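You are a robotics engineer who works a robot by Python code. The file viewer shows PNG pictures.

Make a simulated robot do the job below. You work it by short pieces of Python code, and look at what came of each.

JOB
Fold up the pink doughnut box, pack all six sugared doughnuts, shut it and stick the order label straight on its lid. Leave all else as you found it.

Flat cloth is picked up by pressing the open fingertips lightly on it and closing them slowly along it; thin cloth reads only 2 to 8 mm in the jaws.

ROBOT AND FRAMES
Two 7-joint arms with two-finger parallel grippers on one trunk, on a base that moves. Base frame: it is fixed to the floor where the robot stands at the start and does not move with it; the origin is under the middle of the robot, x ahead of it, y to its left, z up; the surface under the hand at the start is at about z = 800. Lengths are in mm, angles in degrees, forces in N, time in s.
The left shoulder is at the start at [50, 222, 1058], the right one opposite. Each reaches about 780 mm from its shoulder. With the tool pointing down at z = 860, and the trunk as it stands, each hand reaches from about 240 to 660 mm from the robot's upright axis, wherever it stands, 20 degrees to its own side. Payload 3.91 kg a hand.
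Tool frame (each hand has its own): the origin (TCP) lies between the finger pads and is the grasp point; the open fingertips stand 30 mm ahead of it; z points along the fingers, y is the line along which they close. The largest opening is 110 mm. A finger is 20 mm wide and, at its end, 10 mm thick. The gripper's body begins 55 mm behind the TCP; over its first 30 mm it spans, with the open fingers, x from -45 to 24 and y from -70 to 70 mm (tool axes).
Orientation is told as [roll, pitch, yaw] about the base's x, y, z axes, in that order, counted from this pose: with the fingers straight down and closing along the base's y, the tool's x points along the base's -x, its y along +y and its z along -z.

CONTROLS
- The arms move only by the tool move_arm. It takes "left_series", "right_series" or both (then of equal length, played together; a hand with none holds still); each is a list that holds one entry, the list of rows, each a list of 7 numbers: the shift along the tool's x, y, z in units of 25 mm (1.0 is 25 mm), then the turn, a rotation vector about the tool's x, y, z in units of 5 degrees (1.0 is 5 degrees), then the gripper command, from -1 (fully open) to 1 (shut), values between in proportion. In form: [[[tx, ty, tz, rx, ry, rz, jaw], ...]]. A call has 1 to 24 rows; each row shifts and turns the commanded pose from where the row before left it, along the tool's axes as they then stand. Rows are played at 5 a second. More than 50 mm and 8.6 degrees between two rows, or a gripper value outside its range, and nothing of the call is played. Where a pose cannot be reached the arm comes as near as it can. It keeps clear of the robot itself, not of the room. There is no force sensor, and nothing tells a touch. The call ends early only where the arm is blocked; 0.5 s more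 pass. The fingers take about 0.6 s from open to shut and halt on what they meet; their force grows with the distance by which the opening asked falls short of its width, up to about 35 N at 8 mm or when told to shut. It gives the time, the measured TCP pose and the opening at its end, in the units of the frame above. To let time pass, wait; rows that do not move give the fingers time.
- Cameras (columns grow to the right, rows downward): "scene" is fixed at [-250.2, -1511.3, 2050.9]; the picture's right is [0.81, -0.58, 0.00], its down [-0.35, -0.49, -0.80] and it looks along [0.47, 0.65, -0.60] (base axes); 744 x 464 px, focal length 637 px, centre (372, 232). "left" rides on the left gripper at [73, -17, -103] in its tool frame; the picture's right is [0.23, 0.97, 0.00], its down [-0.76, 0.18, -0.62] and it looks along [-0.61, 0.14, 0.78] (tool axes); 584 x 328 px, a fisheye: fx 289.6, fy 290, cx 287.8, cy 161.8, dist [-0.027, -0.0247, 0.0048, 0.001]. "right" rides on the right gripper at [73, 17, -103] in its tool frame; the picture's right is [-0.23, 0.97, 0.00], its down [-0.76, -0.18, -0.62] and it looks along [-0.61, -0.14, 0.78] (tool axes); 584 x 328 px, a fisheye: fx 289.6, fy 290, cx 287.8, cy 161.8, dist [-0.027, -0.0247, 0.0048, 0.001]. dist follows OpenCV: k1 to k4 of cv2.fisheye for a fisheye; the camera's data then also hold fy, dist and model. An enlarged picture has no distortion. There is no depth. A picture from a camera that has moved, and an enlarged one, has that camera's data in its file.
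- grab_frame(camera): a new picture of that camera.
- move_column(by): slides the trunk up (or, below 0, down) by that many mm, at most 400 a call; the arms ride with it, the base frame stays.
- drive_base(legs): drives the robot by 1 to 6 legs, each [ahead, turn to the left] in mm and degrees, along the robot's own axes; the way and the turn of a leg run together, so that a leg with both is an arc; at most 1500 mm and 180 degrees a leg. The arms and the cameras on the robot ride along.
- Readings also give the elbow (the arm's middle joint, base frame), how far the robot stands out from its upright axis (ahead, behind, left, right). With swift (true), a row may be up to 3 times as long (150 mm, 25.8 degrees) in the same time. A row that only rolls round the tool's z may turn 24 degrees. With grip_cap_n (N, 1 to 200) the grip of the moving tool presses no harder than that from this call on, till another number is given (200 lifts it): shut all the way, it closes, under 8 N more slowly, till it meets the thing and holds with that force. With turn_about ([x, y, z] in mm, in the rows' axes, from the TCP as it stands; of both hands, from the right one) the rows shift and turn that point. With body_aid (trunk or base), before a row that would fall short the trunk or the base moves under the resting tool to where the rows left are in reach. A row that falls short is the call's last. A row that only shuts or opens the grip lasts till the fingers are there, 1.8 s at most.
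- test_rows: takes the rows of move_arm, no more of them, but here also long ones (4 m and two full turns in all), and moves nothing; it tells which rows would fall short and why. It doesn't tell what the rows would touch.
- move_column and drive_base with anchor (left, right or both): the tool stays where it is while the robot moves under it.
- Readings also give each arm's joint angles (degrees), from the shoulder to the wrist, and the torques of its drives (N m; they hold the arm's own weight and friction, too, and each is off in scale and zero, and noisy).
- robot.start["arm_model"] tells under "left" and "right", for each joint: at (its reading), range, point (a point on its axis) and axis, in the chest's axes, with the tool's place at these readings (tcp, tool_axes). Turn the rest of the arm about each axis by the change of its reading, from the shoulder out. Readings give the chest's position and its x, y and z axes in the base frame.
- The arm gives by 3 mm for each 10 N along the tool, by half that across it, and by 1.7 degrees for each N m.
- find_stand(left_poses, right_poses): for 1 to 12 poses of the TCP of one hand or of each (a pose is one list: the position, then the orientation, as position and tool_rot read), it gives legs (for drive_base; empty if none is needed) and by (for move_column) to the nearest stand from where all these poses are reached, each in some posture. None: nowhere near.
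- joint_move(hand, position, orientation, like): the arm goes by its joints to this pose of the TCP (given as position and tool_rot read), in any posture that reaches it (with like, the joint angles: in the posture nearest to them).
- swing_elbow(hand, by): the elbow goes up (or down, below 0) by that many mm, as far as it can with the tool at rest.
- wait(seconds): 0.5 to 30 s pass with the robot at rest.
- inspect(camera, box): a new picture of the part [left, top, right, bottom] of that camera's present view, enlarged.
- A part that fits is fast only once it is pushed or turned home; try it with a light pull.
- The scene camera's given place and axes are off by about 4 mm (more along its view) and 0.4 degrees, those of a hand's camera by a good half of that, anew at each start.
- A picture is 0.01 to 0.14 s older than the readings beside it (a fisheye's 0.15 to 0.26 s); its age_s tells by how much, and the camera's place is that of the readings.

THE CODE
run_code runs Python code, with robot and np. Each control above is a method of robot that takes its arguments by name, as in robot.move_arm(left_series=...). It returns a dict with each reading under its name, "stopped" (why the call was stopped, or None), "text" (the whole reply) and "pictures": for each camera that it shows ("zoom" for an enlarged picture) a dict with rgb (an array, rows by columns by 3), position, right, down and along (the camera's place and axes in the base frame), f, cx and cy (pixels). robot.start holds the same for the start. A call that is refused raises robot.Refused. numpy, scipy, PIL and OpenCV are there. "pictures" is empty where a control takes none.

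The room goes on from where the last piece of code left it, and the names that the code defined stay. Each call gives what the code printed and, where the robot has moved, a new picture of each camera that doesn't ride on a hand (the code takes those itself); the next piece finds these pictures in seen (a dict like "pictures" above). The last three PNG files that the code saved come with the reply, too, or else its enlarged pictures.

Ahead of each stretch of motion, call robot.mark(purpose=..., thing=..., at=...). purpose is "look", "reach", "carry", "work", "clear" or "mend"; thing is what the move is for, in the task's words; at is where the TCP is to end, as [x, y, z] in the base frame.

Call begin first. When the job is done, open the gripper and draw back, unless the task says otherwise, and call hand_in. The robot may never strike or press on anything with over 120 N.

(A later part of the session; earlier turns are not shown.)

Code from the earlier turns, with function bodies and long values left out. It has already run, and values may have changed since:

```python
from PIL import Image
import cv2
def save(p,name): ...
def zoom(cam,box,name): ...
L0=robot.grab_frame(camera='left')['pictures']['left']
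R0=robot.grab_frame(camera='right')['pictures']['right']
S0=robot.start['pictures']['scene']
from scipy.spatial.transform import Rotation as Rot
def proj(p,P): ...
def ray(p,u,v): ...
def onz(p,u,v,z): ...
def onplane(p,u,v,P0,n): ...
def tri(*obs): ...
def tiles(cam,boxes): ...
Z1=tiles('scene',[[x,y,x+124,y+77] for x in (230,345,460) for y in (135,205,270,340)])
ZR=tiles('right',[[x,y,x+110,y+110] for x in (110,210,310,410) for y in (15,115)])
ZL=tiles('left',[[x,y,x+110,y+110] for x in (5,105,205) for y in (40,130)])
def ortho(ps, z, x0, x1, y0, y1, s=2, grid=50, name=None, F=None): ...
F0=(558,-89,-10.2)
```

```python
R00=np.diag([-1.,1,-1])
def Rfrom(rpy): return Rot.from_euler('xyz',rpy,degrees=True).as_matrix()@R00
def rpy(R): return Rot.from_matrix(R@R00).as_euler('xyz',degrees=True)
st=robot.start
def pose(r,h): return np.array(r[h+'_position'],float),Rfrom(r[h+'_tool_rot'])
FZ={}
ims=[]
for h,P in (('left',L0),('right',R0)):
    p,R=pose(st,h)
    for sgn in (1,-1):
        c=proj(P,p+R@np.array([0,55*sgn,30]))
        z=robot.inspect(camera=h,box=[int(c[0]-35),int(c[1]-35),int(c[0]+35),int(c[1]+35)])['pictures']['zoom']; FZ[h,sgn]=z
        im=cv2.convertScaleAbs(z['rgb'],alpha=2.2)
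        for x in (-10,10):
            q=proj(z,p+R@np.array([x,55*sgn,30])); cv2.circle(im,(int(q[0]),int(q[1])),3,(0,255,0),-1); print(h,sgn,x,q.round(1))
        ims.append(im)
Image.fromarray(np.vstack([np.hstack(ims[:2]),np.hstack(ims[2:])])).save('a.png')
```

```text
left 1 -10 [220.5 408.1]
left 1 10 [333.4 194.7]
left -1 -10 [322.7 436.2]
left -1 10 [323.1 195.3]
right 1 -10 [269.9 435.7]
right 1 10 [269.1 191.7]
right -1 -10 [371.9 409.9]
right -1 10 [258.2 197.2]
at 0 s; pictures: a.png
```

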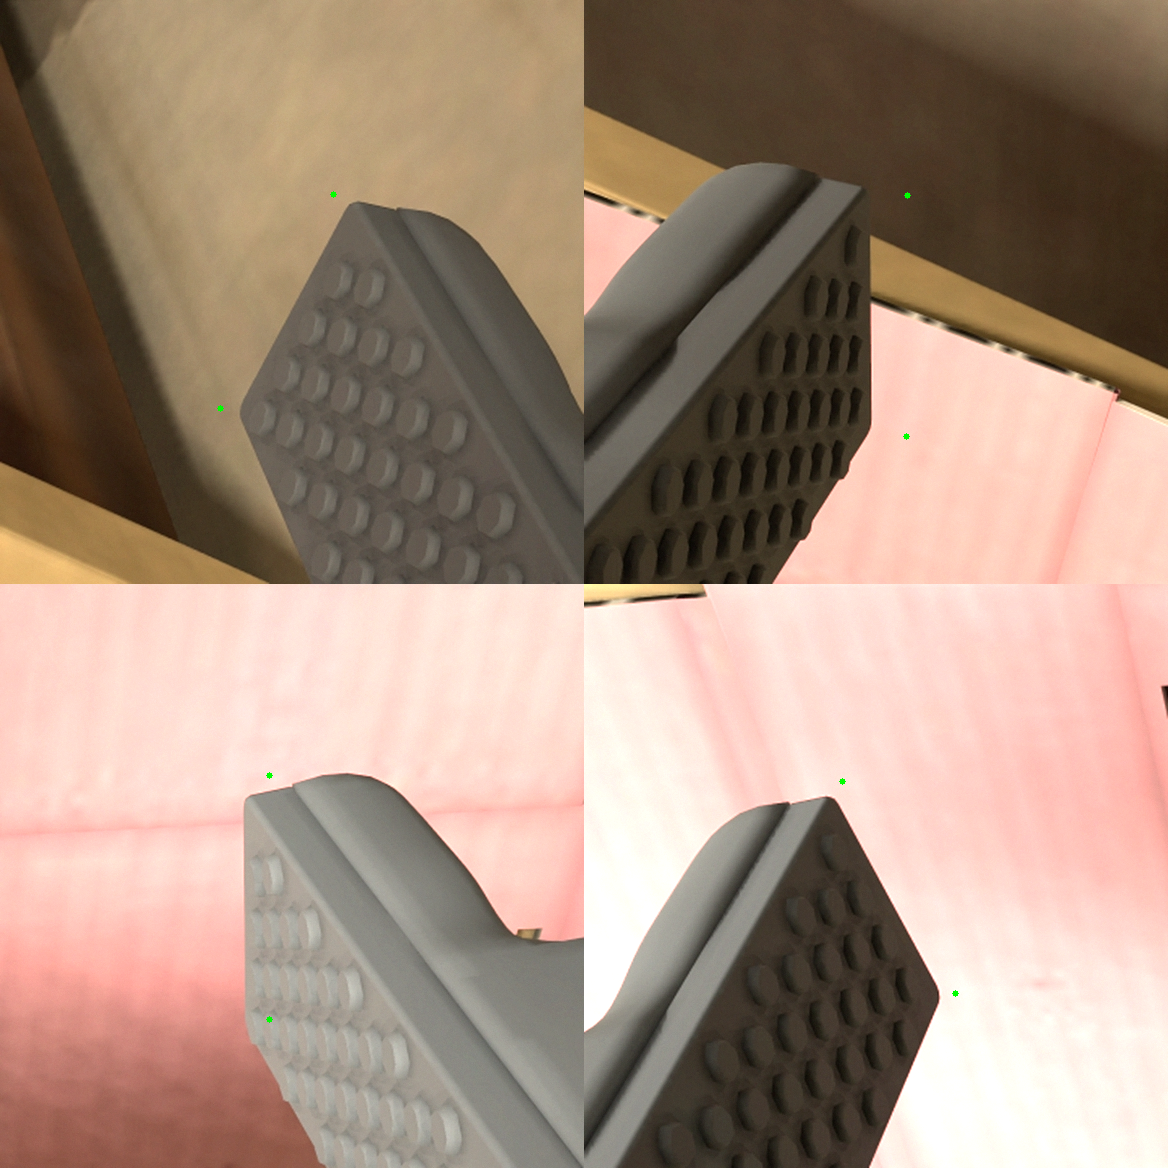

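```python
from scipy.optimize import least_squares
CAL={c:np.zeros(6) for c in ('left','right','scene')}
def corr(p,d):
    q=dict(p); A=np.stack([p['right'],p['down'],p['along']],1)
    U,_,Vt=np.linalg.svd(A); A=U@Vt
    q['position']=p['position']+A@d[:3]; B=A@Rot.from_rotvec(np.radians(d[3:])).as_matrix()
    q['right'],q['down'],q['along']=B.T; return q
def f2w(F,u,v,z):
    c_,s_=np.cos(np.radians(F[2])),np.sin(np.radians(F[2])); return np.array([F[0]+c_*u-s_*v,F[1]+s_*u+c_*v,z])
def w2f(F,P):
    c_,s_=np.cos(np.radians(F[2])),np.sin(np.radians(F[2])); d=np.array(P[:2])-np.array(F[:2]); return np.array([c_*d[0]+s_*d[1],-s_*d[0]+c_*d[1],P[2]])
def lite(p): return {k:v for k,v in p.items() if k!='rgb'}
# blank points: name -> (u param, sign, v param, sign)
par=dict(s1=27.,s2=63.,sv=134.,iu=85.,iv=292.,fu=163.,fv=138.,eu=146.,ev=225.)
PT={'rf1':('s1',-1,'sv',-1),'rf2':('s2',-1,'sv',-1),'rb1':('s1',1,'sv',-1),'rb2':('s2',1,'sv',-1),
    'lf1':('s1',-1,'sv',1),'lf2':('s2',-1,'sv',1),'lb1':('s1',1,'sv',1),'lb2':('s2',1,'sv',1),
    'li':('iu',-1,'iv',1),'ri':('iu',-1,'iv',-1),'lw':('fu',-1,'fv',1),'rw':('fu',-1,'fv',-1),'le':('eu',-1,'ev',1),'re':('eu',-1,'ev',-1)}
par['s1']=30.;par['s2']=66.
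OBS=[]
def addobs(cam,p,d,x1,y1,s,F,z):
    for n,(c,r) in d.items():
        X=f2w(F,x1-r/s,y1-c/s,z); OBS.append((cam,lite(p),n,proj(p,X)))
addobs('right',R0,dict(rf1=(1079.5,425),rf2=(1079.5,512),rb2=(1079,194),rb1=(1079,281),lb2=(440.5,195),lb1=(440.5,282),li=(66,557),ri=(1455,556),lw=(432,744),rw=(1089,743),le=(225,703),re=(1295,703)),150,320,2.4,F0,802)
addobs('left',L0,dict(rf1=(1086.5,419),rf2=(1086.5,508),rb2=(1087.5,183),rb1=(1087.5,271),lf1=(434.5,419),lf2=(434.5,508),li=(54,554),ri=(1469,552),lw=(427,745),rw=(1094,744),le=(216,702),re=(1306,703)),150,320,2.4,F0,802)
addobs('scene',S0,dict(rf1=(896,935),rf2=(896,1007),rb2=(898,741),rb1=(898,814),lb2=(358,741),lb1=(358,813),ri=(1214,1047),rw=(905,1202),re=(1078,1170),le=(172,1166)),430,320,2.0,F0,802)
FO={('left',1,1):(355,200),('left',1,-1):(239,411),('left',-1,1):(282,186),('left',-1,-1):(288,426),('right',1,1):(245,213),('right',1,-1):(246,446),('right',-1,1):(249,212),('right',-1,-1):(356,413)}
names=list(par)
EXTRA=[]
def resid(x):
    cal={'left':x[0:6],'right':x[6:12],'scene':x[12:18]}; F=x[18:21]; z=x[21]; fg=x[22:25]; pp=dict(zip(names,x[25:]))
    r=[]
    for cam,p,n,uv in OBS:
        a,sa,b,sb=PT[n]; q=corr(p,cal[cam]); X=f2w(F,sa*pp[a],sb*pp[b],z)
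        r+=list((proj(q,X)-uv)/p['f']*np.linalg.norm(X-p['position'])/0.5)
    for (h,sg,sx),uv in FO.items():
        p,R=pose(st,h); q=corr(lite(FZ[h,sg]),cal[h]); r+=list((proj(q,p+R@np.array([sx*fg[0],sg*fg[1],fg[2]]))-uv)/5)
    for c,k in (('left',.55),('right',.55),('scene',1)):
        r+=list(cal[c]/(k*np.array([3,3,6,.3,.3,.3])))
    r+=[(fg[0]-10)/.5,(fg[1]-55.6)/.4,(fg[2]-30)/.5]
    for e in EXTRA: r+=list(e(cal,F,z,pp))
    return np.array(r)
x0=np.r_[np.zeros(18),F0,802,10,55.6,30,[par[n] for n in names]]
sol=least_squares(resid,x0); x=sol.x; sd=np.sqrt(np.diag(np.linalg.inv(sol.jac.T@sol.jac)))
np.set_printoptions(precision=2,suppress=True,linewidth=150)
print(x[:18].reshape(3,6)); print(x[18:25],sd[18:25]); print(dict(zip(names,x[25:].round(1))),sd[25:]); print(sol.fun.round(1))
CAL={'left':x[0:6],'right':x[6:12],'scene':x[12:18]}; FB=x[18:21].copy(); ZB=x[21]; XS=x.copy()
```

```text
[[ 0.44 -0.07  4.09  0.17  0.02  0.1 ]
 [ 1.35 -0.54 -2.93 -0.05  0.    0.07]
 [ 2.3  -3.04  3.17 -0.03  0.21 -0.28]]
[562.42 -84.34 -10.24 800.59   9.71  55.67  30.  ] [1.06 0.53 0.08 1.45 0.15 0.35 0.48]
{'s1': np.float64(30.3), 's2': np.float64(66.7), 'sv': np.float64(134.5), 'iu': np.float64(85.6), 'iv': np.float64(292.3), 'fu': np.float64(164.3), 'fv': np.float64(138.3), 'eu': np.float64(147.2), 'ev': np.float64(225.2)} [0.21 0.27 0.34 0.36 0.75 0.5  0.41 0.45 0.57]
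[ 0.  -0.   0.1  0.3 -0.4 -0.4 -0.3 -0.   0.  -0.1 -0.1  0.3 -0.   0.   0.2 -0.1  0.3  0.5  0.4 -0.2 -0.  -0.1 -0.1  0.3 -0.2 -0.1 -0.   0.4  0.1
  0.1  0.1 -0.3 -0.5 -0.4 -0.6 -0.1  0.4  0.2  0.2 -0.7  0.5  0.7 -0.6 -0.1  0.4 -0.7  0.2  0.5  0.4  0.7 -0.4  0.6 -0.2  0.4 -0.1  0.   0.9  0.
  0.  -0.1  0.6 -0.9 -1.1 -1.1  1.1 -0.6 -1.   0.6 -0.4 -0.5  0.2 -0.1  0.4  0.3 -0.2  0.7 -0.1 -0.5  0.3 -0.9 -0.2  0.4  0.3  0.6  0.3 -0.   1.2
  1.1  0.1  0.6  0.8 -0.3 -0.9 -0.3  0.   0.4  0.8 -1.   0.5 -0.1  0.7 -0.9 -0.6  0.2 -0. ]
at 0 s; pictures: none, as the robot has not moved
```

```python
AM=robot.start['arm_model']
def fk(h,q,full=False):
    m=AM[h]; R=np.eye(3); t=np.zeros(3); pts=[]; axs=[]
    for i in range(7):
        a=np.array(m['axis'][i]); a=a/np.linalg.norm(a); p=np.array(m['point'][i])
        pts.append(R@p+t); axs.append(R@a)
        Ri=Rot.from_rotvec(a*np.radians(q[i]-m['at'][i])).as_matrix()
        t=R@(p-Ri@p)+t; R=R@Ri
    T=np.array(m['tool_axes']).T; U,_,Vt=np.linalg.svd(T); T=U@Vt
    if full: return R@np.array(m['tcp'])+t,R@T,np.array(pts),np.array(axs)
    return R@np.array(m['tcp'])+t,R@T
CMD={h:pose(st,h) for h in ('left','right')}; JAW={'left':110.,'right':110.}; last=st
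def Rb(roll=0,pitch=0,yaw=0,F=None):
    F=FB if F is None else F
    return Rot.from_euler('z',F[2],degrees=True).as_matrix()@Rfrom([roll,pitch,yaw])
def mkrows(p,R,seq):
    rows=[]
    for (p2,R2,w) in seq:
        t=R.T@(p2-p)/25; rv=np.degrees(Rot.from_matrix(R.T@R2).as_rotvec())/5
        rows.append([float(v) for v in t]+[float(v) for v in rv]+[float(np.clip(1-w/55,-1,1))]); p,R=p2,R2
    return rows
def seg(a,b,step=40,ang=8,n=None):
    (p,R,w),(p2,R2,w2)=a,b
    rv=Rot.from_matrix(R.T@R2).as_rotvec()
    if n is None: n=int(max(1,np.ceil(np.linalg.norm(p2-p)/step),np.ceil(np.degrees(np.linalg.norm(rv))/ang)))
    return [(p+(p2-p)*k/n,R@Rot.from_rotvec(rv*k/n).as_matrix(),w+(w2-w)*k/n) for k in range(1,n+1)]
def cur(h): return (CMD[h][0],CMD[h][1],JAW[h])
s=seg(cur('left'),(np.array([420,60,900.]),Rb(),110))
r=robot.test_rows(left_series=[mkrows(*CMD['left'],s)]); print(r)
print(robot.find_stand(left_poses=[[610,199,830,0,0,-10]],right_poses=[[680,-330,830,0,0,-10],[780,-330,830,0,0,-10]]))
for h in AM:
    p,R,pts,axs=fk(h,AM[h]['at'],True); print(pts, np.linalg.norm(pts[3]-pts[1]),np.linalg.norm(pts[5]-pts[3]))
```

```text
{'stopped': None, 'text': 'every row is in reach', 'every row is in reach': '', 'pictures': {}}
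{'stopped': None, 'text': 'legs: [[225.0, 0.0], [0.0, 15.0]]\nby: 0.0', 'legs': [[225.0, 0.0], [0.0, 15.0]], 'by': 0.0, 'pictures': {}}
[[ 50.  157.8   0. ]
 [ 50.  222.2   0. ]
 [103.9 287.5  28.4]
 [241.5 426.2 103.5]
 [273.2 342.2 132.5]
 [305.6 153.3 172.5]
 [305.6 153.2 117.5]] 298.32951580425294 288.69399023879936
[[  50.  -157.8    0. ]
 [  50.  -222.2    0. ]
 [ 123.5 -269.1   19.5]
 [ 303.4 -362.    72.4]
 [ 343.2 -284.2  108. ]
 [ 389.7 -104.7  171. ]
 [ 389.7 -104.7  116. ]] 298.3242531206606 288.7437272045923
at 0 s; pictures: scene
```

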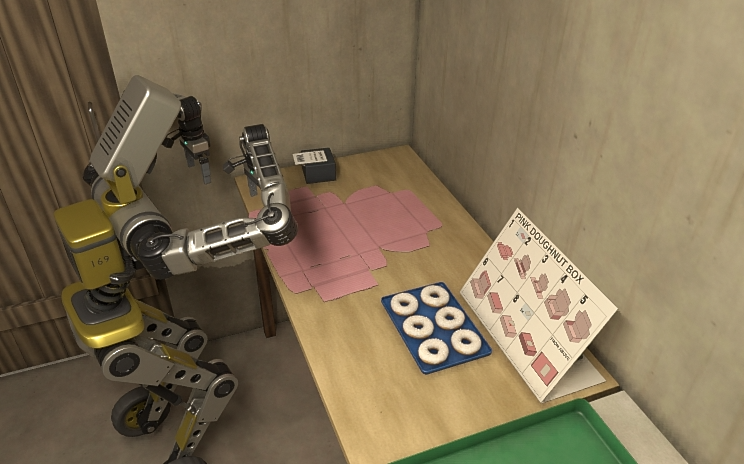

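```python
LIM={h:np.array(AM[h]['range']) for h in AM}
def swivel(h,pts):
    S,E,W=pts[1],pts[3],pts[5]; a=(W-S)/np.linalg.norm(W-S); d=np.array([0,0,-1.]); d=d-a*(d@a); d/=np.linalg.norm(d)
    o=np.cross(a,d)*(1 if h=='left' else -1); e=E-S
    return np.degrees(np.arctan2(e@o,e@d))
def ik(h,p,R,sw,q0):
    def f(q):
        pp,RR,pts,_=fk(h,q,True)
        return np.r_[(pp-p),np.degrees(Rot.from_matrix(RR@R.T).as_rotvec())*3,(swivel(h,pts)-sw)*1.0]
    s=least_squares(f,q0,method='lm',max_nfev=200); return s.x,np.abs(s.fun).max()
def tochest(p,R,base):
    x,y,hd,zc=base; Rz=Rot.from_euler('z',hd,degrees=True).as_matrix()
    return Rz.T@(p-np.array([x,y,zc])),Rz.T@R
def fromchest(p,base):
    x,y,hd,zc=base; return Rot.from_euler('z',hd,degrees=True).as_matrix()@p+np.array([x,y,zc])
def wallgap(P): return 535-(0.254*P[0]+0.967*P[1])
def scan(h,p,R,base,sws=(20,40,60,80,100,120),q0=None):
    pc,Rc=tochest(p,R,base); q=np.array(AM[h]['at'] if q0 is None else q0,float)
    for sw in sorted(sws,reverse=True):
        q,e=ik(h,pc,Rc,sw,q); pts=fk(h,q,True)[2]; E=fromchest(pts[3],base)
        bad=[i+1 for i in range(7) if not LIM[h][i,0]<=q[i]<=LIM[h][i,1]]
        print(' ',h,sw,q.round(0),'err',round(e,1),'elbow',E.round(0),'wall',round(wallgap(E)),'BAD' if bad else '',bad if bad else '')
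for h in AM: print(swivel(h,fk(h,AM[h]['at'],True)[2]))
B=lambda u,v,z: f2w(FB,u,v,z)
for zc in (1058,1180):
    base=(110,-15,-10,zc); print('trunk',zc)
    print('hold centre'); scan('left',B(0,60,830),Rb(),base)
    print('left edge'); scan('left',B(0,240,830),Rb(),base)
    print('front'); scan('right',B(-110,-60,830),Rb(yaw=-90),base)
    print('right edge'); scan('right',B(0,-240,830),Rb(yaw=0),base)
```

```text
93.42158148321818
85.24825559349294
trunk 1058
hold centre
  left 120 [ 108.   18. -121.   92.  108.  -65.   64.] err 0.0 elbow [ 484.  224. 1136.] wall 196  
  left 100 [  94.   24. -102.   92.   93.  -79.   67.] err 0.0 elbow [ 491.  247. 1072.] wall 172  
  left 80 [ 78.  24. -82.  92.  79. -94.  66.] err 0.0 elbow [ 486.  250. 1005.] wall 170  
  left 60 [  64.   20.  -62.   92.   65. -108.   62.] err 0.0 elbow [470. 232. 941.] wall 191  
  left 40 [  52.   11.  -45.   92.   48. -120.   53.] err 0.0 elbow [444. 197. 889.] wall 232 BAD [6]
  left 20 [  44.    0.  -30.   92.   26. -128.   39.] err 0.0 elbow [411. 148. 855.] wall 288 BAD [6]
left edge
  left 120 [ 116.   44. -133.   99.  106.  -64.   44.] err 0.0 elbow [ 437.  352. 1143.] wall 84  
  left 100 [  96.   51. -106.   99.   92.  -79.   47.] err 0.0 elbow [ 433.  377. 1075.] wall 60  
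  left 80 [ 72.  51. -73.  99.  80. -94.  45.] err 0.0 elbow [ 427.  378. 1002.] wall 61  
  left 60 [  53.   44.  -46.   99.   66. -109.   41.] err 0.0 elbow [418. 354. 934.] wall 86  
  left 40 [  42.   31.  -26.   99.   49. -122.   32.] err 0.0 elbow [408. 308. 879.] wall 133 BAD [6]
  left 20 [  37.   17.  -10.   99.   27. -132.   16.] err 0.0 elbow [398. 246. 842.] wall 196 BAD [6]
front
  right 120 [ 112.   19. -120.  116.  -79.   61.   -1.] err 0.0 elbow [ 373. -368. 1156.] wall 797  
  right 100 [  95.   25. -103.  116.  -90.   78.    0.] err 0.0 elbow [ 374. -398. 1079.] wall 825  
  right 80 [  77.   26.  -84.  116. -101.   95.   -1.] err 0.0 elbow [ 366. -401.  997.] wall 830  
  right 60 [  59.   22.  -66.  116. -112.  112.   -6.] err 0.0 elbow [ 348. -377.  920.] wall 812  
  right 40 [  45.   13.  -50.  116. -127.  127.  -16.] err 0.0 elbow [ 324. -330.  858.] wall 772 BAD [6]
  right 20 [  33.    1.  -37.  116. -149.  138.  -33.] err 0.0 elbow [ 295. -265.  817.] wall 716 BAD [6]
right edge
  right 120 [ 115.   42. -132.  100.  -74.   64. -132.] err 0.0 elbow [ 302. -464. 1143.] wall 907  
  right 100 [  96.   49. -105.  100.  -88.   79. -130.] err 0.0 elbow [ 290. -487. 1075.] wall 932  
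  right 80 [  73.   49.  -75.  100. -100.   94. -131.] err 0.0 elbow [ 284. -486. 1002.] wall 933  
  right 60 [  54.   42.  -48.  100. -114.  109. -136.] err 0.0 elbow [ 282. -460.  933.] wall 908  
  right 40 [  43.   30.  -28.  100. -131.  122. -145.] err 0.0 elbow [ 286. -413.  878.] wall 862 BAD [6]
  right 20 [  37.   16.  -13.  100. -153.  132. -160.] err 0.0 elbow [ 295. -350.  841.] wall 799 BAD [6]
trunk 1180
hold centre
  left 120 [  93.   14. -126.   83.   98.  -55.   66.] err 0.0 elbow [ 496.  201. 1182.] wall 215  
  left 100 [  81.   20. -107.   83.   83.  -69.   66.] err 0.0 elbow [ 489.  229. 1127.] wall 189  
  left 80 [ 67.  22. -87.  83.  69. -82.  62.] err 0.0 elbow [ 471.  240. 1069.] wall 183  
  left 60 [ 53.  19. -67.  83.  55. -94.  56.] err 0.0 elbow [ 443.  232. 1013.] wall 198  
  left 40 [  42.   12.  -49.   83.   38. -103.   47.] err 0.0 elbow [408. 206. 969.] wall 232  
  left 20 [  33.    2.  -33.   83.   20. -110.   34.] err 0.0 elbow [371. 165. 939.] wall 281  
left edge
  left 120 [  95.   41. -129.   91.   94.  -54.   47.] err 0.0 elbow [ 460.  337. 1188.] wall 93  
  left 100 [  78.   47. -103.   91.   81.  -68.   46.] err 0.0 elbow [ 440.  362. 1129.] wall 73  
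  left 80 [ 57.  47. -73.  91.  68. -82.  42.] err 0.0 elbow [ 415.  365. 1066.] wall 77  
  left 60 [ 40.  40. -47.  91.  54. -95.  35.] err 0.0 elbow [ 390.  344. 1007.] wall 103  
  left 40 [  30.   29.  -27.   91.   38. -105.   25.] err 0.0 elbow [367. 303. 959.] wall 149  
  left 20 [  25.   16.  -11.   91.   20. -112.   11.] err 0.0 elbow [348. 246. 927.] wall 209  
front
  right 120 [  96.   13. -129.  107.  -96.   52.    4.] err 0.0 elbow [ 400. -347. 1198.] wall 769  
  right 100 [  82.   22. -113.  107. -106.   68.    1.] err 0.0 elbow [ 380. -382. 1132.] wall 808  
  right 80 [  65.   25.  -94.  107. -116.   83.   -5.] err 0.0 elbow [ 349. -393. 1062.] wall 827  
  right 60 [  48.   24.  -74.  107. -128.   97.  -14.] err 0.0 elbow [ 311. -379.  995.] wall 823  
  right 40 [  32.   17.  -57.  107. -142.  109.  -26.] err 0.0 elbow [ 270. -341.  941.] wall 796  
  right 20 [  20.    7.  -42.  107. -160.  117.  -41.] err 0.0 elbow [ 232. -283.  906.] wall 750 BAD [6]
right edge
  right 120 [  95.   39. -129.   92.  -86.   54. -130.] err 0.0 elbow [ 329. -456. 1189.] wall 893  
  right 100 [  78.   45. -104.   92. -100.   68. -130.] err 0.0 elbow [ 301. -474. 1129.] wall 917  
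  right 80 [  58.   45.  -75.   92. -112.   82. -134.] err 0.0 elbow [ 277. -470. 1066.] wall 919  
  right 60 [  41.   38.  -50.   92. -126.   95. -142.] err 0.0 elbow [ 258. -442. 1006.] wall 897  
  right 40 [  31.   28.  -30.   92. -142.  106. -152.] err 0.0 elbow [ 248. -396.  958.] wall 855  
  right 20 [  25.   14.  -13.   92. -160.  113. -165.] err 0.0 elbow [ 247. -336.  926.] wall 797
at 0 s; pictures: none, as the robot has not moved
```

```python
def C(cam,p): return corr(p,CAL[cam])
za=C('scene',robot.inspect(camera='scene',box=[40,230,340,464])['pictures']['zoom'])
for z in (700,750,800): print(z,[onz(za,*c,z).round(0) for c in [(275,200),(255,130),(178,222),(122,120)]])
for y in (-130,-170): print(y,[onplane(za,*c,[0,y,0],[0,1,0]).round(0) for c in [(440,312),(467,305),(240,268),(380,265),(300,225)]])
FT=(0,0,-14.7)
Zc=[C('scene',p) for p in [S0]+Z1]
ortho(Zc,798,350,1100,-750,560,s=1.1,name='o1.png',F=FT)
ortho([C('right',p) for p in [R0]+ZR],798,350,750,-450,560,s=1.5,name='o2.png',F=FT);
```

```text
700 [array([-20., -59., 700.]), array([  7., 106., 700.]), array([-149.,  -21.,  700.]), array([-155.,  250.,  700.])]
750 [array([ -28., -113.,  750.]), array([ -2.,  47., 750.]), array([-152.,  -76.,  750.]), array([-158.,  185.,  750.])]
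800 [array([ -37., -166.,  800.]), array([-11., -13., 800.]), array([-156., -131.,  800.]), array([-162.,  120.,  800.])]
-130 [array([ 165., -130.,  387.]), array([ 212., -130.,  372.]), array([-102., -130.,  672.]), array([  88., -130.,  553.]), array([  -8., -130.,  702.])]
-170 [array([ 153., -170.,  435.]), array([ 198., -170.,  421.]), array([-106., -170.,  712.]), array([  78., -170.,  596.]), array([ -15., -170.,  741.])]
at 0 s; pictures: o1.png, o2.png
```

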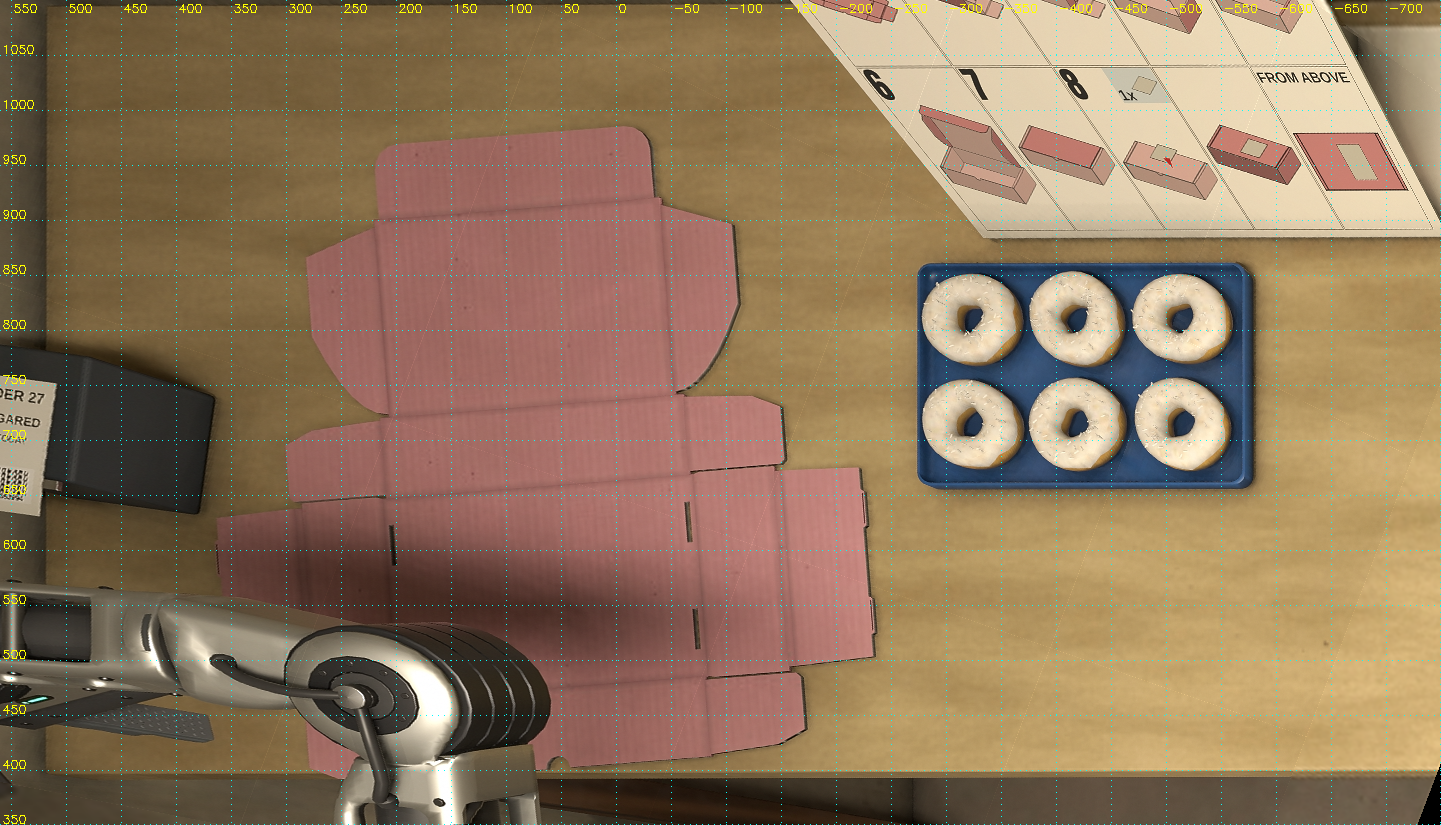

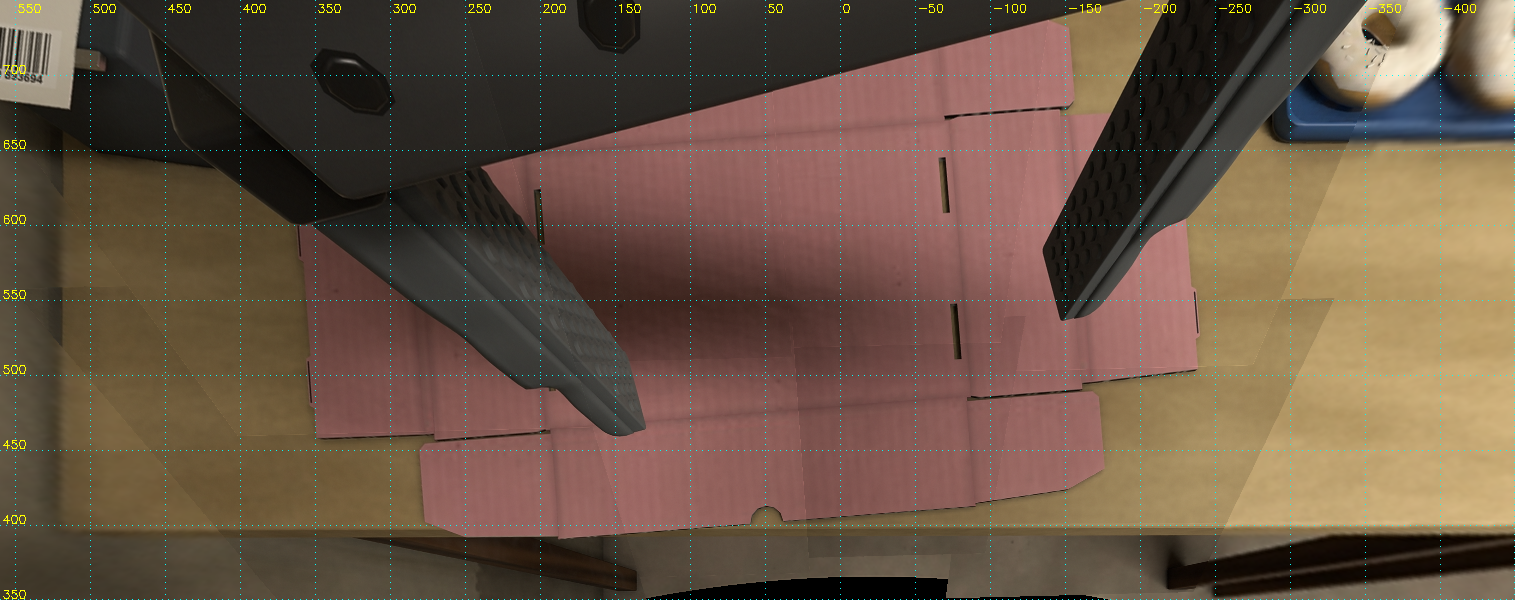

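```python
def T(a,b,z): return f2w(FT,a,b,z)
def inT(P): return w2f(FT,np.array(P,float))
def basepose(r):
    c=np.array(r['chest position']); ax=np.array(r['chest axes']); return (c[0],c[1],np.degrees(np.arctan2(ax[0][1],ax[0][0])),c[2])
def show(r):
    global last; last=r
    print('t',r['time_s'],'stopped',r['stopped'],'base',np.round(basepose(r),1))
    for h in ('left','right'):
        p,R=pose(r,h); e=r[h+'_elbow']
        print(' ',h,'T',inT(p).round(1),'rot',np.round(r[h+'_tool_rot'],1),'w',r[h+'_width'],'| err T',(inT(p)-inT(CMD[h][0])).round(1),np.degrees(Rot.from_matrix(R@CMD[h][1].T).as_rotvec()).round(1),'| q',np.round(r[h+'_joint angles']),'elbow',inT(e).round(0))
def sync(r,hs=('left','right')):
    for h in hs: CMD[h]=pose(r,h)
robot.mark(purpose='reach',thing='pink doughnut box',at=[float(v) for v in B(10,50,830)])
r=robot.drive_base(legs=[[0,-14.7]]); sync(r); show(r)
r=robot.move_column(by=120,anchor='both'); show(r); sync(r); print(r['text'])
```

```text
t 1.6 stopped None base [  -1.    -0.1  -14.5 1057.8]
  left T [ 304.   154.1 1040.1] rot [ -0.1   0.  -14.4] w 110.1 | err T [0. 0. 0.] [0. 0. 0.] | q [ 118.   47.  -83.  123.  121. -102.   80.] elbow [ 239.  424. 1160.]
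  right T [ 389.  -103.  1038.5] rot [  0.    0.1 -14.5] w 110.2 | err T [0. 0. 0.] [0. 0. 0.] | q [ 105.   32.  -75.  102.  -72.  109. -104.] elbow [ 304. -361. 1130.]
t 4.0 stopped None base [  -0.4    0.1  -14.5 1177. ]
  left T [ 305.   153.9 1039.7] rot [ -0.1   0.  -14.4] w 110.1 | err T [ 1.  -0.2 -0.4] [0. 0. 0.] | q [104.  50. -93. 133. 102. -90.  83.] elbow [ 250.  437. 1228.]
  right T [ 391.1 -102.9 1038.8] rot [  0.1   0.1 -14.5] w 110.2 | err T [2.2 0.  0.3] [ 0.1 -0.  -0. ] | q [  92.   35.  -83.  111.  -85.   97. -103.] elbow [ 307. -379. 1190.]
time_s: 4.0
left_position: [334.1, 71.5, 1039.7]
left_tool_rot: [-0.1, 0.0, -14.4]
left_width: 110.1
left_joint angles: [104.4, 49.8, -92.8, 133.1, 102.4, -89.6, 83.2]
left_joint torques: [9.11, 0.63, 5.13, -1.26, 0.15, -0.03, 0.06]
left_elbow: [352.3, 359.1, 1227.8]
right_position: [352.2, -198.8, 1038.8]
right_tool_rot: [0.1, 0.1, -14.5]
right_width: 110.2
right_joint angles: [92.5, 35.2, -82.8, 111.3, -85.0, 97.2, -103.4]
right_joint torques: [11.52, -0.18, 6.11, -0.5, 0.0, 0.11, 0.06]
right_elbow: [201.1, -444.3, 1190.2]
trunk travel left (down, up): [-420.0, 62.0]
robot x, y, heading: [-3.3, 1.4, -14.6]
stands out: [435.0, 293.0, 497.0, 438.0]
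chest position: [-0.4, 0.1, 1177.0]
chest axes: [[0.9681, -0.2504, 0.0], [0.2504, 0.9681, 0.0], [0.0, 0.0, 1.0]]
at 4 s; pictures: scene
```

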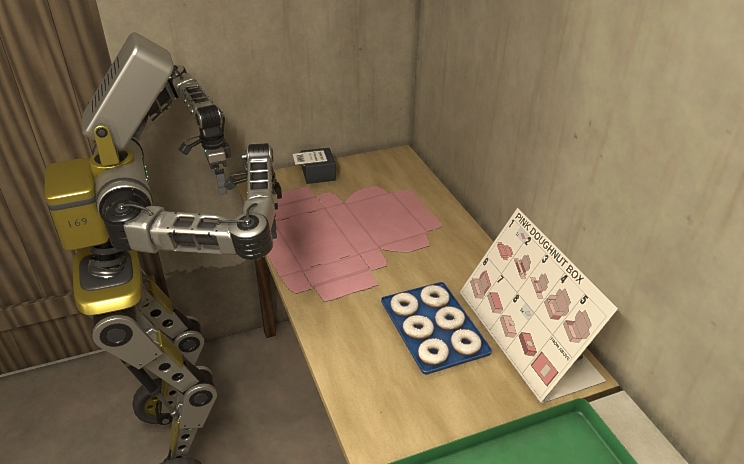

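```python
def RT(roll=0,pitch=0,yaw=0): return Rb(roll,pitch,yaw,F=FT)
def chain(h,wps,step=40,ang=8):
    s=[]; a=cur(h)
    for w in wps:
        n=w[3] if len(w)>3 else None
        b=(np.array(w[0],float),w[1],float(w[2])); s+=seg(a,b,step,ang,n); a=b
    return s
def pad(s,h,n): return s+[(s[-1] if s else cur(h))]*(n-len(s))
def simq(h,seq,r=None,q=None,verbose=True):
    r=r or last; base=basepose(r); q=np.array(r[h+'_joint angles'] if q is None else q,float); out=[]
    for (p,R,w) in seq:
        pc,Rc=tochest(p,R,base)
        for it in range(25):
            pp,RR,pts,axs=fk(h,q,True)
            e=np.r_[(pc-pp)/1000,Rot.from_matrix(Rc@RR.T).as_rotvec()*.3]
            if np.abs(e).max()<2e-4: break
            J=np.vstack([np.cross(axs,pp-pts).T/1000,axs.T*.3]); dq=J.T@np.linalg.solve(J@J.T+1e-4*np.eye(6),e)
            q=q+np.degrees(dq*min(1,0.1/np.abs(dq).max()))
        out.append((q.copy(),inT(fromchest(pts[3],base)),inT(fromchest(pts[5],base)),swivel(h,pts),np.abs(e).max()*1000))
    Q=np.array([o[0] for o in out])
    if verbose: print(' sim',h,'qmin',Q.min(0).round(),'qmax',Q.max(0).round(),'elbow b',np.round([min(o[1][1] for o in out),max(o[1][1] for o in out)]),'end elbow',out[-1][1].round(),'sw',round(out[-1][3]),'err',round(max(o[4] for o in out),1))
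    return out
def play(left=None,right=None,test=False,quiet=False,**kw):
    S={h:s for h,s in (('left',left),('right',right)) if s}
    n=max(len(s) for s in S.values()); S={h:pad(s,h,n) for h,s in S.items()}
    if test:
        for h in S: simq(h,S[h])
        a={h+'_series':[mkrows(*CMD[h],S[h][:24])] for h in S}; print(n,'rows;',robot.test_rows(**a)['text'])
        if n>24:
            idx=np.unique(np.linspace(0,n-1,24).round().astype(int)); a={h+'_series':[mkrows(*CMD[h],[S[h][i] for i in idx])] for h in S}; print('  whole:',robot.test_rows(**a)['text'])
        return
    k=int(np.ceil(n/24)); cuts=np.linspace(0,n,k+1).round().astype(int)
    for i,j in zip(cuts[:-1],cuts[1:]):
        a={h+'_series':[mkrows(*CMD[h],S[h][i:j])] for h in S}
        r=robot.move_arm(**a,**kw)
        for h in S: CMD[h]=S[h][j-1][:2]; JAW[h]=S[h][j-1][2]
        if r['stopped']: print('STOPPED',r['text'][:600]); break
    if not quiet: show(r)
    else: globals()['last']=r
    return r
def mark(purpose,thing,P): robot.mark(purpose=purpose,thing=thing,at=[round(float(v),1) for v in P])
def at_pt(P,R,off): return np.array(P,float)-R@np.array(off,float)
Rp=RT(pitch=-30)
sl=chain('left',[(B(10,50,880),Rb(),110,9)])
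sr=chain('right',[(at_pt(T(335,-70,860),Rp,(-10,0,30)),Rp,20,7),(at_pt(T(340,-70,800),Rp,(-10,0,30)),Rp,0,2)])
play(sl,sr,test=True)
```

```text
sim left qmin [  83.   13. -100.   52.   90.  -88.   43.] qmax [102.  47. -95. 127.  98. -77.  80.] elbow b [271. 428.] end elbow [ 340.  271. 1136.] sw 97 err 0.1
 sim right qmin [  68.   26. -116.  117. -156.   88.  -99.] qmax [ 91.  36. -85. 135. -91.  94. -65.] elbow b [-380. -334.] end elbow [ 304. -334. 1068.] sw 88 err 0.1
9 rows; every row is in reach
at 4 s; pictures: scene
```

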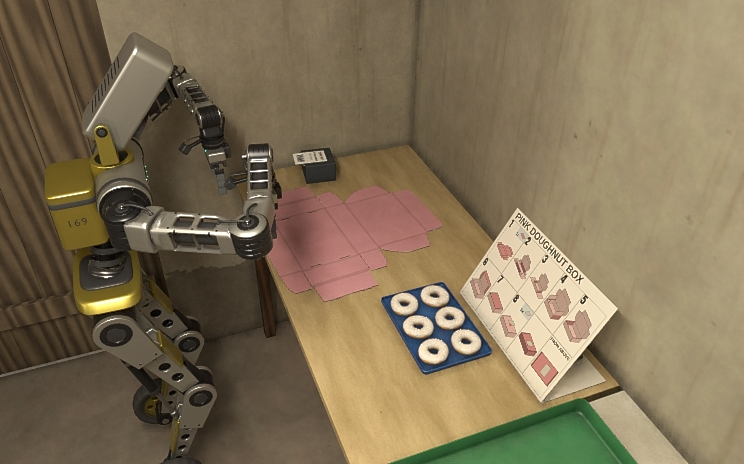

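```python
sl=chain('left',[(B(10,50,880),Rb(),110,9)])
sr=chain('right',[(at_pt(T(335,-90,860),Rp,(-10,0,30)),Rp,20,7),(at_pt(T(340,-90,800),Rp,(-10,0,30)),Rp,0,2)])
mark('reach','pink doughnut box',sl[-1][0])
r=play(sl,sr)
def grab(cam,name=None):
    p=robot.grab_frame(camera=cam)['pictures'][cam]
    if name: save(p,name)
    return p
L1=grab('left','a.png'); R1=grab('right','b.png')
ZL1=tiles('left',[[x,y,x+150,y+150] for x in (20,150,280,410) for y in (0,110)])
ortho([C('left',p) for p in [L1]+ZL1],ZB,-100,200,-220,260,s=3,name='o1.png',F=FB);
```

```text
t 6.3 stopped None base [   0.8    0.8  -14.5 1178.4]
  left T [570.2 112.2 880.6] rot [ -0.1   0.2 -10.3] w 110.1 | err T [-1.3  0.4  0.6] [-0.1  0.2 -0.1] | q [  82.   13. -100.   52.   92.  -77.   43.] elbow [ 340.  271. 1135.]
  right T [315.9 -89.7 822.1] rot [ -0.1 -30.1 -14.8] w 0.1 | err T [-0.4  0.3  1.1] [-0.1 -0.1 -0.2] | q [  67.   31. -115.  129. -158.   87.  -68.] elbow [ 292. -357. 1068.]
at 6 s; pictures: scene, a.png, b.png, o1.png
```

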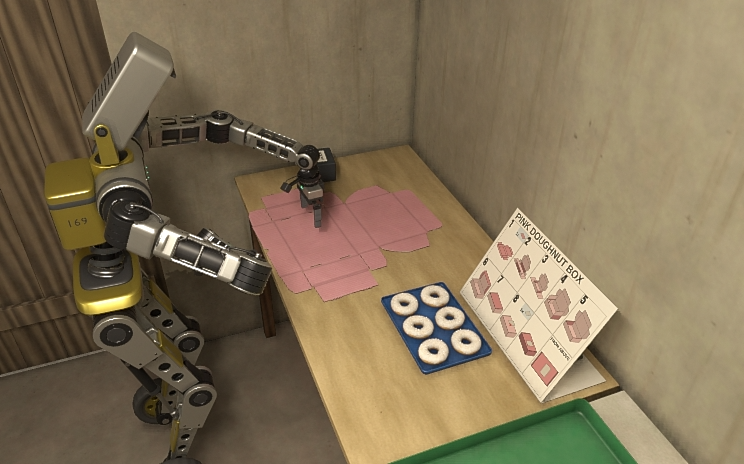

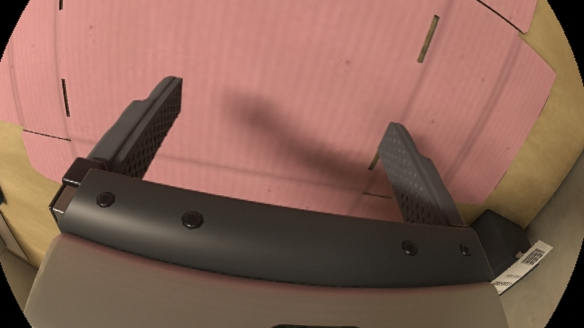

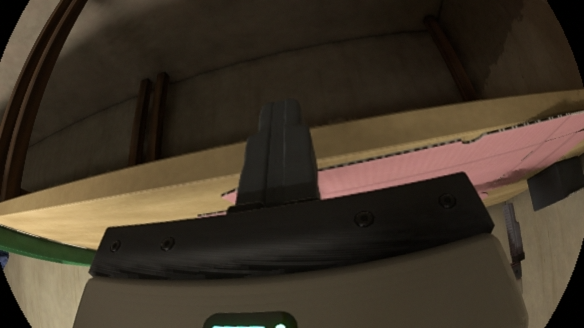

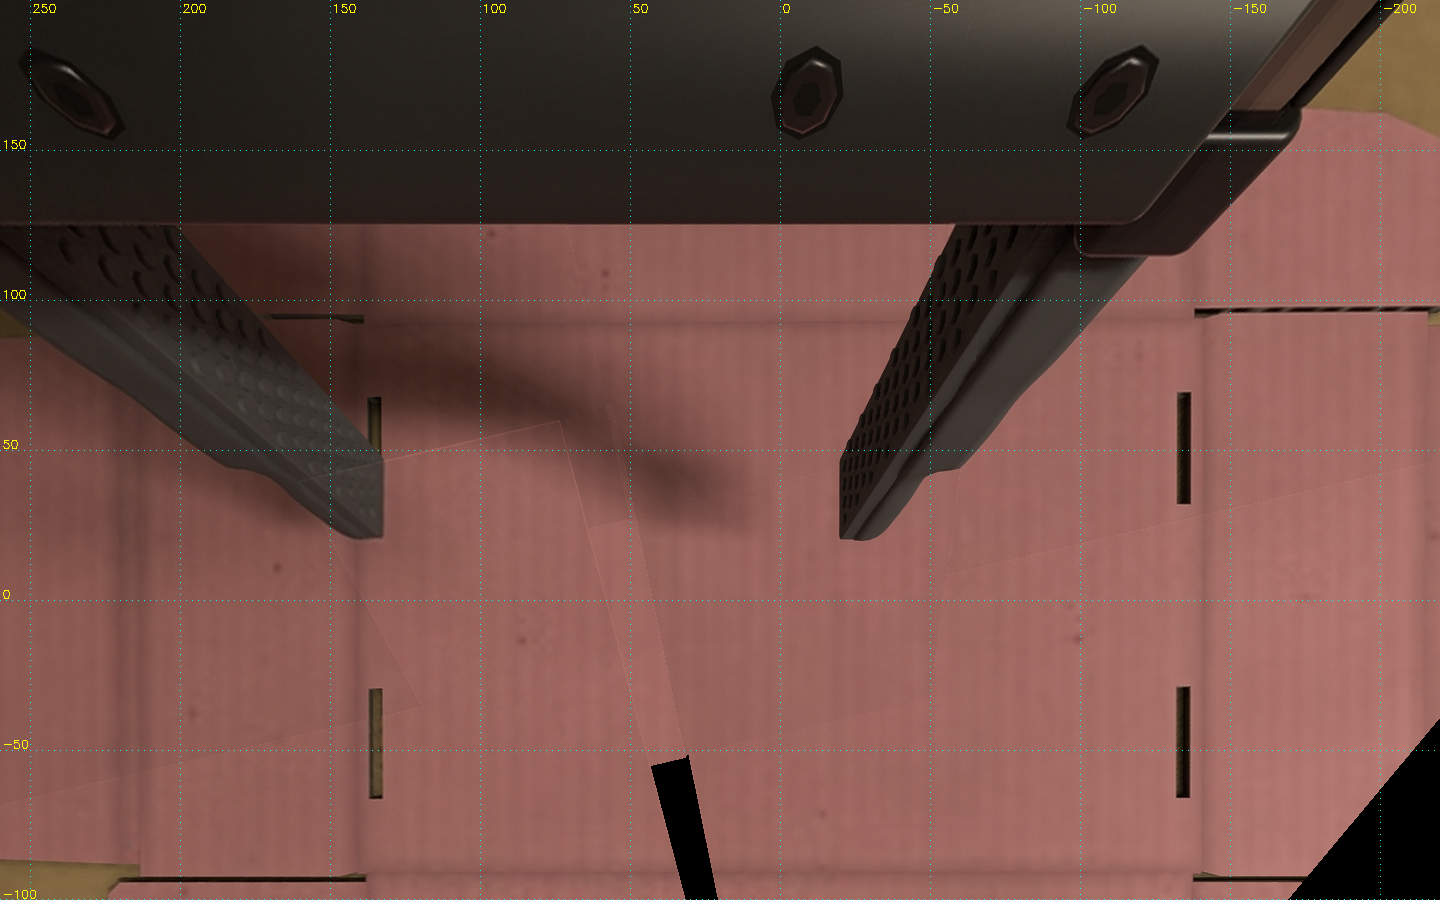

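```python
addobs('left',L1,{},0,0,1,FB,ZB)
for n,(c,rr) in dict(lf1=(375.5,689),lf2=(375.5,798),lb2=(374.5,397),rf1=(1183,687),rf2=(1183,797),rb1=(1183.5,503),rb2=(1183.5,393)).items():
    X=f2w(FB,200-rr/3,260-c/3,ZB); OBS.append(('left',lite(L1),n,proj(C('left',L1),X)))
sol=least_squares(resid,XS); x=sol.x; sd=np.sqrt(np.diag(np.linalg.inv(sol.jac.T@sol.jac)))
print(x[:18].reshape(3,6)); print(x[18:25],sd[18:25]); print(dict(zip(names,x[25:].round(1))))
CAL={'left':x[0:6],'right':x[6:12],'scene':x[12:18]}; FB=x[18:21].copy(); ZB=x[21]; XS=x.copy()
sl=chain('left',[(B(10,50,ZB+38),Rb(),110,2),(B(10,50,ZB+27.5),Rb(),110,2)])
r=play(sl); print(r['left_joint torques'])
```

```text
[[ 0.41 -0.4   4.28  0.08  0.05  0.04]
 [ 1.28 -0.98 -2.78 -0.23  0.04  0.02]
 [ 3.19 -3.5  -1.41 -0.03  0.23 -0.37]]
[563.91 -84.41 -10.16 800.05   9.71  55.59  29.97] [0.57 0.28 0.06 1.07 0.15 0.35 0.48]
{'s1': np.float64(30.5), 's2': np.float64(67.1), 'sv': np.float64(134.9), 'iu': np.float64(86.0), 'iv': np.float64(292.9), 'fu': np.float64(164.8), 'fv': np.float64(138.5), 'eu': np.float64(147.7), 'ev': np.float64(225.6)}
t 7.4 stopped None base [  -1.4   -0.1  -14.5 1176.6]
  left T [572.  112.3 833.5] rot [  0.    0.  -10.1] w 110.1 | err T [-0.9  0.2  5.9] [0.  0.  0.1] | q [  77.   10. -100.   44.   89.  -73.   40.] elbow [ 338.  256. 1106.]
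  right T [317.1 -90.8 822.5] rot [ -0.1 -30.1 -14.8] w 0.1 | err T [ 0.8 -0.8  1.5] [-0.1 -0.1 -0.2] | q [  67.   31. -116.  129. -158.   87.  -68.] elbow [ 294. -360. 1069.]
[11.81, 0.83, 2.61, -0.69, -0.18, 0.8, 0.01]
at 7 s; pictures: scene
```

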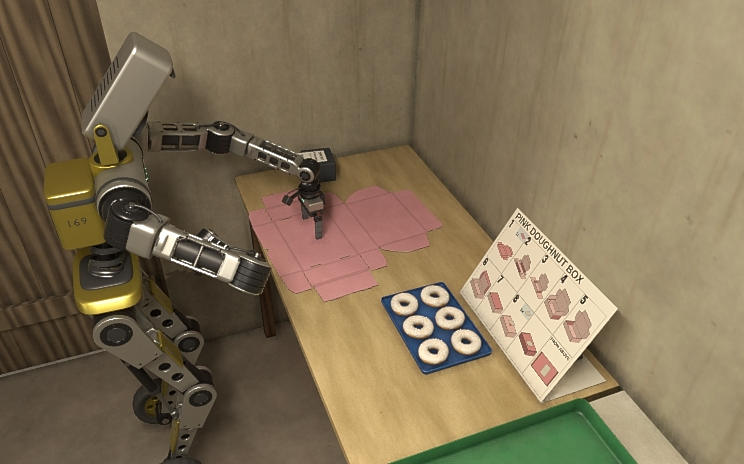

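```python
L2=grab('left'); r2=last
print(L2['position'], pose(last,'left')[0]+pose(last,'left')[1]@np.array([73,-17,-103]))
ZL2=tiles('left',[[x,y,x+150,y+150] for x in (0,110,220,330,434) for y in (0,110)])
ortho([C('left',p) for p in [L2]+ZL2],803,-80,120,-180,220,s=4,name='o1.png',F=FB);
```

```text
[507.6 -41.5 935.1] [506.95 -40.43 936.5 ]
at 7 s; pictures: o1.png
```

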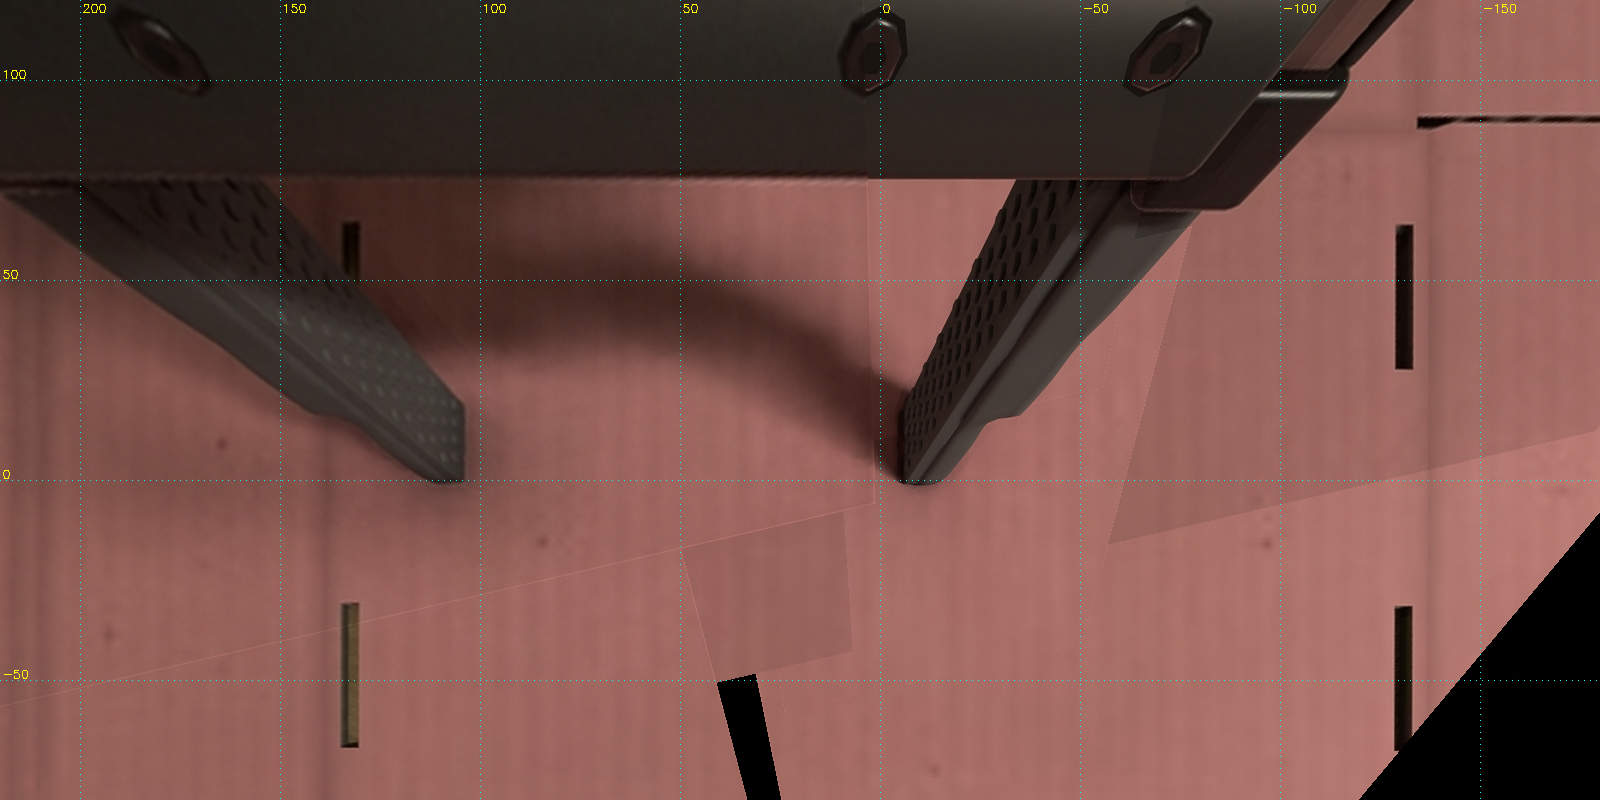

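```python
g=robot.grab_frame(camera='left'); print(g.keys(), g['pictures']['left']['position'])
for n,(c,rr) in dict(lf1=(350,603),lf2=(350,747),lb2=(351,222),rf1=(1403.5,606),rf2=(1403.5,751),rb1=(1404.5,369),rb2=(1404.5,225)).items():
    X=f2w(FB,120-rr/4,220-c/4,803); OBS.append(('left',lite(L2),n,proj(C('left',L2),X)))
views=sorted({tuple(o[1]['position']) for o in OBS if o[0]!='scene'}); nv=len(views); npar=len(names)
def resid2(x):
    cal={'left':x[0:6],'right':x[6:12],'scene':x[12:18]}; F=x[18:21]; z=x[21]; fg=x[22:25]; pp=dict(zip(names,x[25:25+npar])); vn=x[25+npar:].reshape(nv,6)
    r=[]
    for cam,p,n,uv in OBS:
        a,sa,b,sb=PT[n]; d=cal[cam]
        if cam!='scene': d=d+vn[views.index(tuple(p['position']))]
        q=corr(p,d); X=f2w(F,sa*pp[a],sb*pp[b],z)
        r+=list((proj(q,X)-uv)/p['f']*np.linalg.norm(X-p['position'])/(0.5 if cam=='scene' else .3))
    for (h,sg,sx),uv in FO.items():
        p,R=pose(st,h); q=corr(lite(FZ[h,sg]),cal[h]); r+=list((proj(q,p+R@np.array([sx*fg[0],sg*fg[1],fg[2]]))-uv)/5)
    for c,k in (('left',.55),('right',.55),('scene',1)): r+=list(cal[c]/(k*np.array([3,3,6,.3,.3,.3])))
    r+=[(fg[0]-10)/.5,(fg[1]-55.6)/.4,(fg[2]-30)/.5,(z-802.8)/.7]
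    r+=list((vn/np.array([.8,.8,.8,.07,.07,.07])).ravel())
    return np.array(r)
sol=least_squares(resid2,np.r_[XS,np.zeros(6*nv)]); x=sol.x; sd=np.sqrt(np.diag(np.linalg.inv(sol.jac.T@sol.jac)))
print(x[:18].reshape(3,6)); print(x[18:25],sd[18:25]); print(dict(zip(names,x[25:].round(1))),sd[25:34]); print(x[25+npar:].reshape(nv,6)); print(sol.cost, len(sol.fun))
```

```text
dict_keys(['stopped', 'text', 'taken', 'pictures']) [507.6 -41.5 935.1]
[[ 0.26  0.17  2.64  0.12  0.08  0.08]
 [ 1.34 -0.34 -4.23 -0.09  0.02  0.03]
 [ 2.07 -4.18  1.93 -0.02  0.22 -0.31]]
[562.61 -84.19 -10.21 802.11   9.79  56.06  29.74] [0.65 0.5  0.08 0.6  0.15 0.29 0.46]
{'s1': np.float64(30.4), 's2': np.float64(67.0), 'sv': np.float64(134.5), 'iu': np.float64(85.6), 'iv': np.float64(292.3), 'fu': np.float64(164.4), 'fv': np.float64(138.1), 'eu': np.float64(147.3), 'ev': np.float64(225.2)} [0.11 0.16 0.26 0.25 0.55 0.35 0.3  0.31 0.44]
[[-0.12  0.2  -0.1  -0.   -0.   -0.01]
 [ 0.13  0.39  0.18 -0.03 -0.01  0.03]
 [-0.16 -0.25 -0.31  0.02 -0.02  0.13]
 [ 0.19 -0.14 -0.49  0.01  0.04 -0.09]]
25.3146810677158 158
at 7 s; pictures: none, as the robot has not moved
```

```python
CAL={'left':x[0:6],'right':x[6:12],'scene':x[12:18]}; FB=x[18:21].copy(); ZB=802.5; XS2=x.copy()
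p0=CMD['left'][0].copy(); p0[2]=829.5
sl=chain('left',[(p0+0.08*(T(540,50,829.5)-p0),CMD['left'][1],110,1),(T(540,50,829.5),RT(),110,5)])
mark('work','pink doughnut box',sl[-1][0])
r=play(sl)
def sc_tiles(box,w=124,h=77):
    xs=np.linspace(box[0],box[2]-w,max(1,int(np.ceil((box[2]-box[0])/(w-6))))); ys=np.linspace(box[1],box[3]-h,max(1,int(np.ceil((box[3]-box[1])/(h-6)))))
    return [C('scene',p) for p in tiles('scene',[[int(a),int(b),int(a)+w,int(b)+h] for a in xs for b in ys])]
def h_tiles(h,boxes=None):
    p=grab(h); return [C(h,q) for q in [p]+tiles(h,boxes or [[x,y,x+150,y+150] for x in (0,110,220,330,434) for y in (0,110)])]
FB=np.r_[T(530,0,0)[:2],-14.7]
ortho(sc_tiles([230,170,460,325]),ZB,-200,430,-330,330,s=1.8,name='o1.png',F=FB)
ortho(h_tiles('left'),ZB,-80,120,-180,220,s=4,name='o2.png',F=FB);
```

```text
t 8.9 stopped None base [   0.5   -0.   -14.5 1178.8]
  left T [539.1  51.2 833.2] rot [  0.   -0.1 -14.9] w 110.1 | err T [-0.9  1.2  3.7] [-0.  -0.1 -0.2] | q [  78.    7. -101.   52.   88.  -72.   47.] elbow [ 339.  236. 1111.]
  right T [316.6 -90.9 821.3] rot [ -0.1 -30.  -14.9] w 0.1 | err T [ 0.3 -0.9  0.3] [-0.1  0.  -0.2] | q [  67.   31. -116.  129. -158.   87.  -68.] elbow [ 294. -360. 1069.]
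at 9 s; pictures: scene, o1.png, o2.png
```

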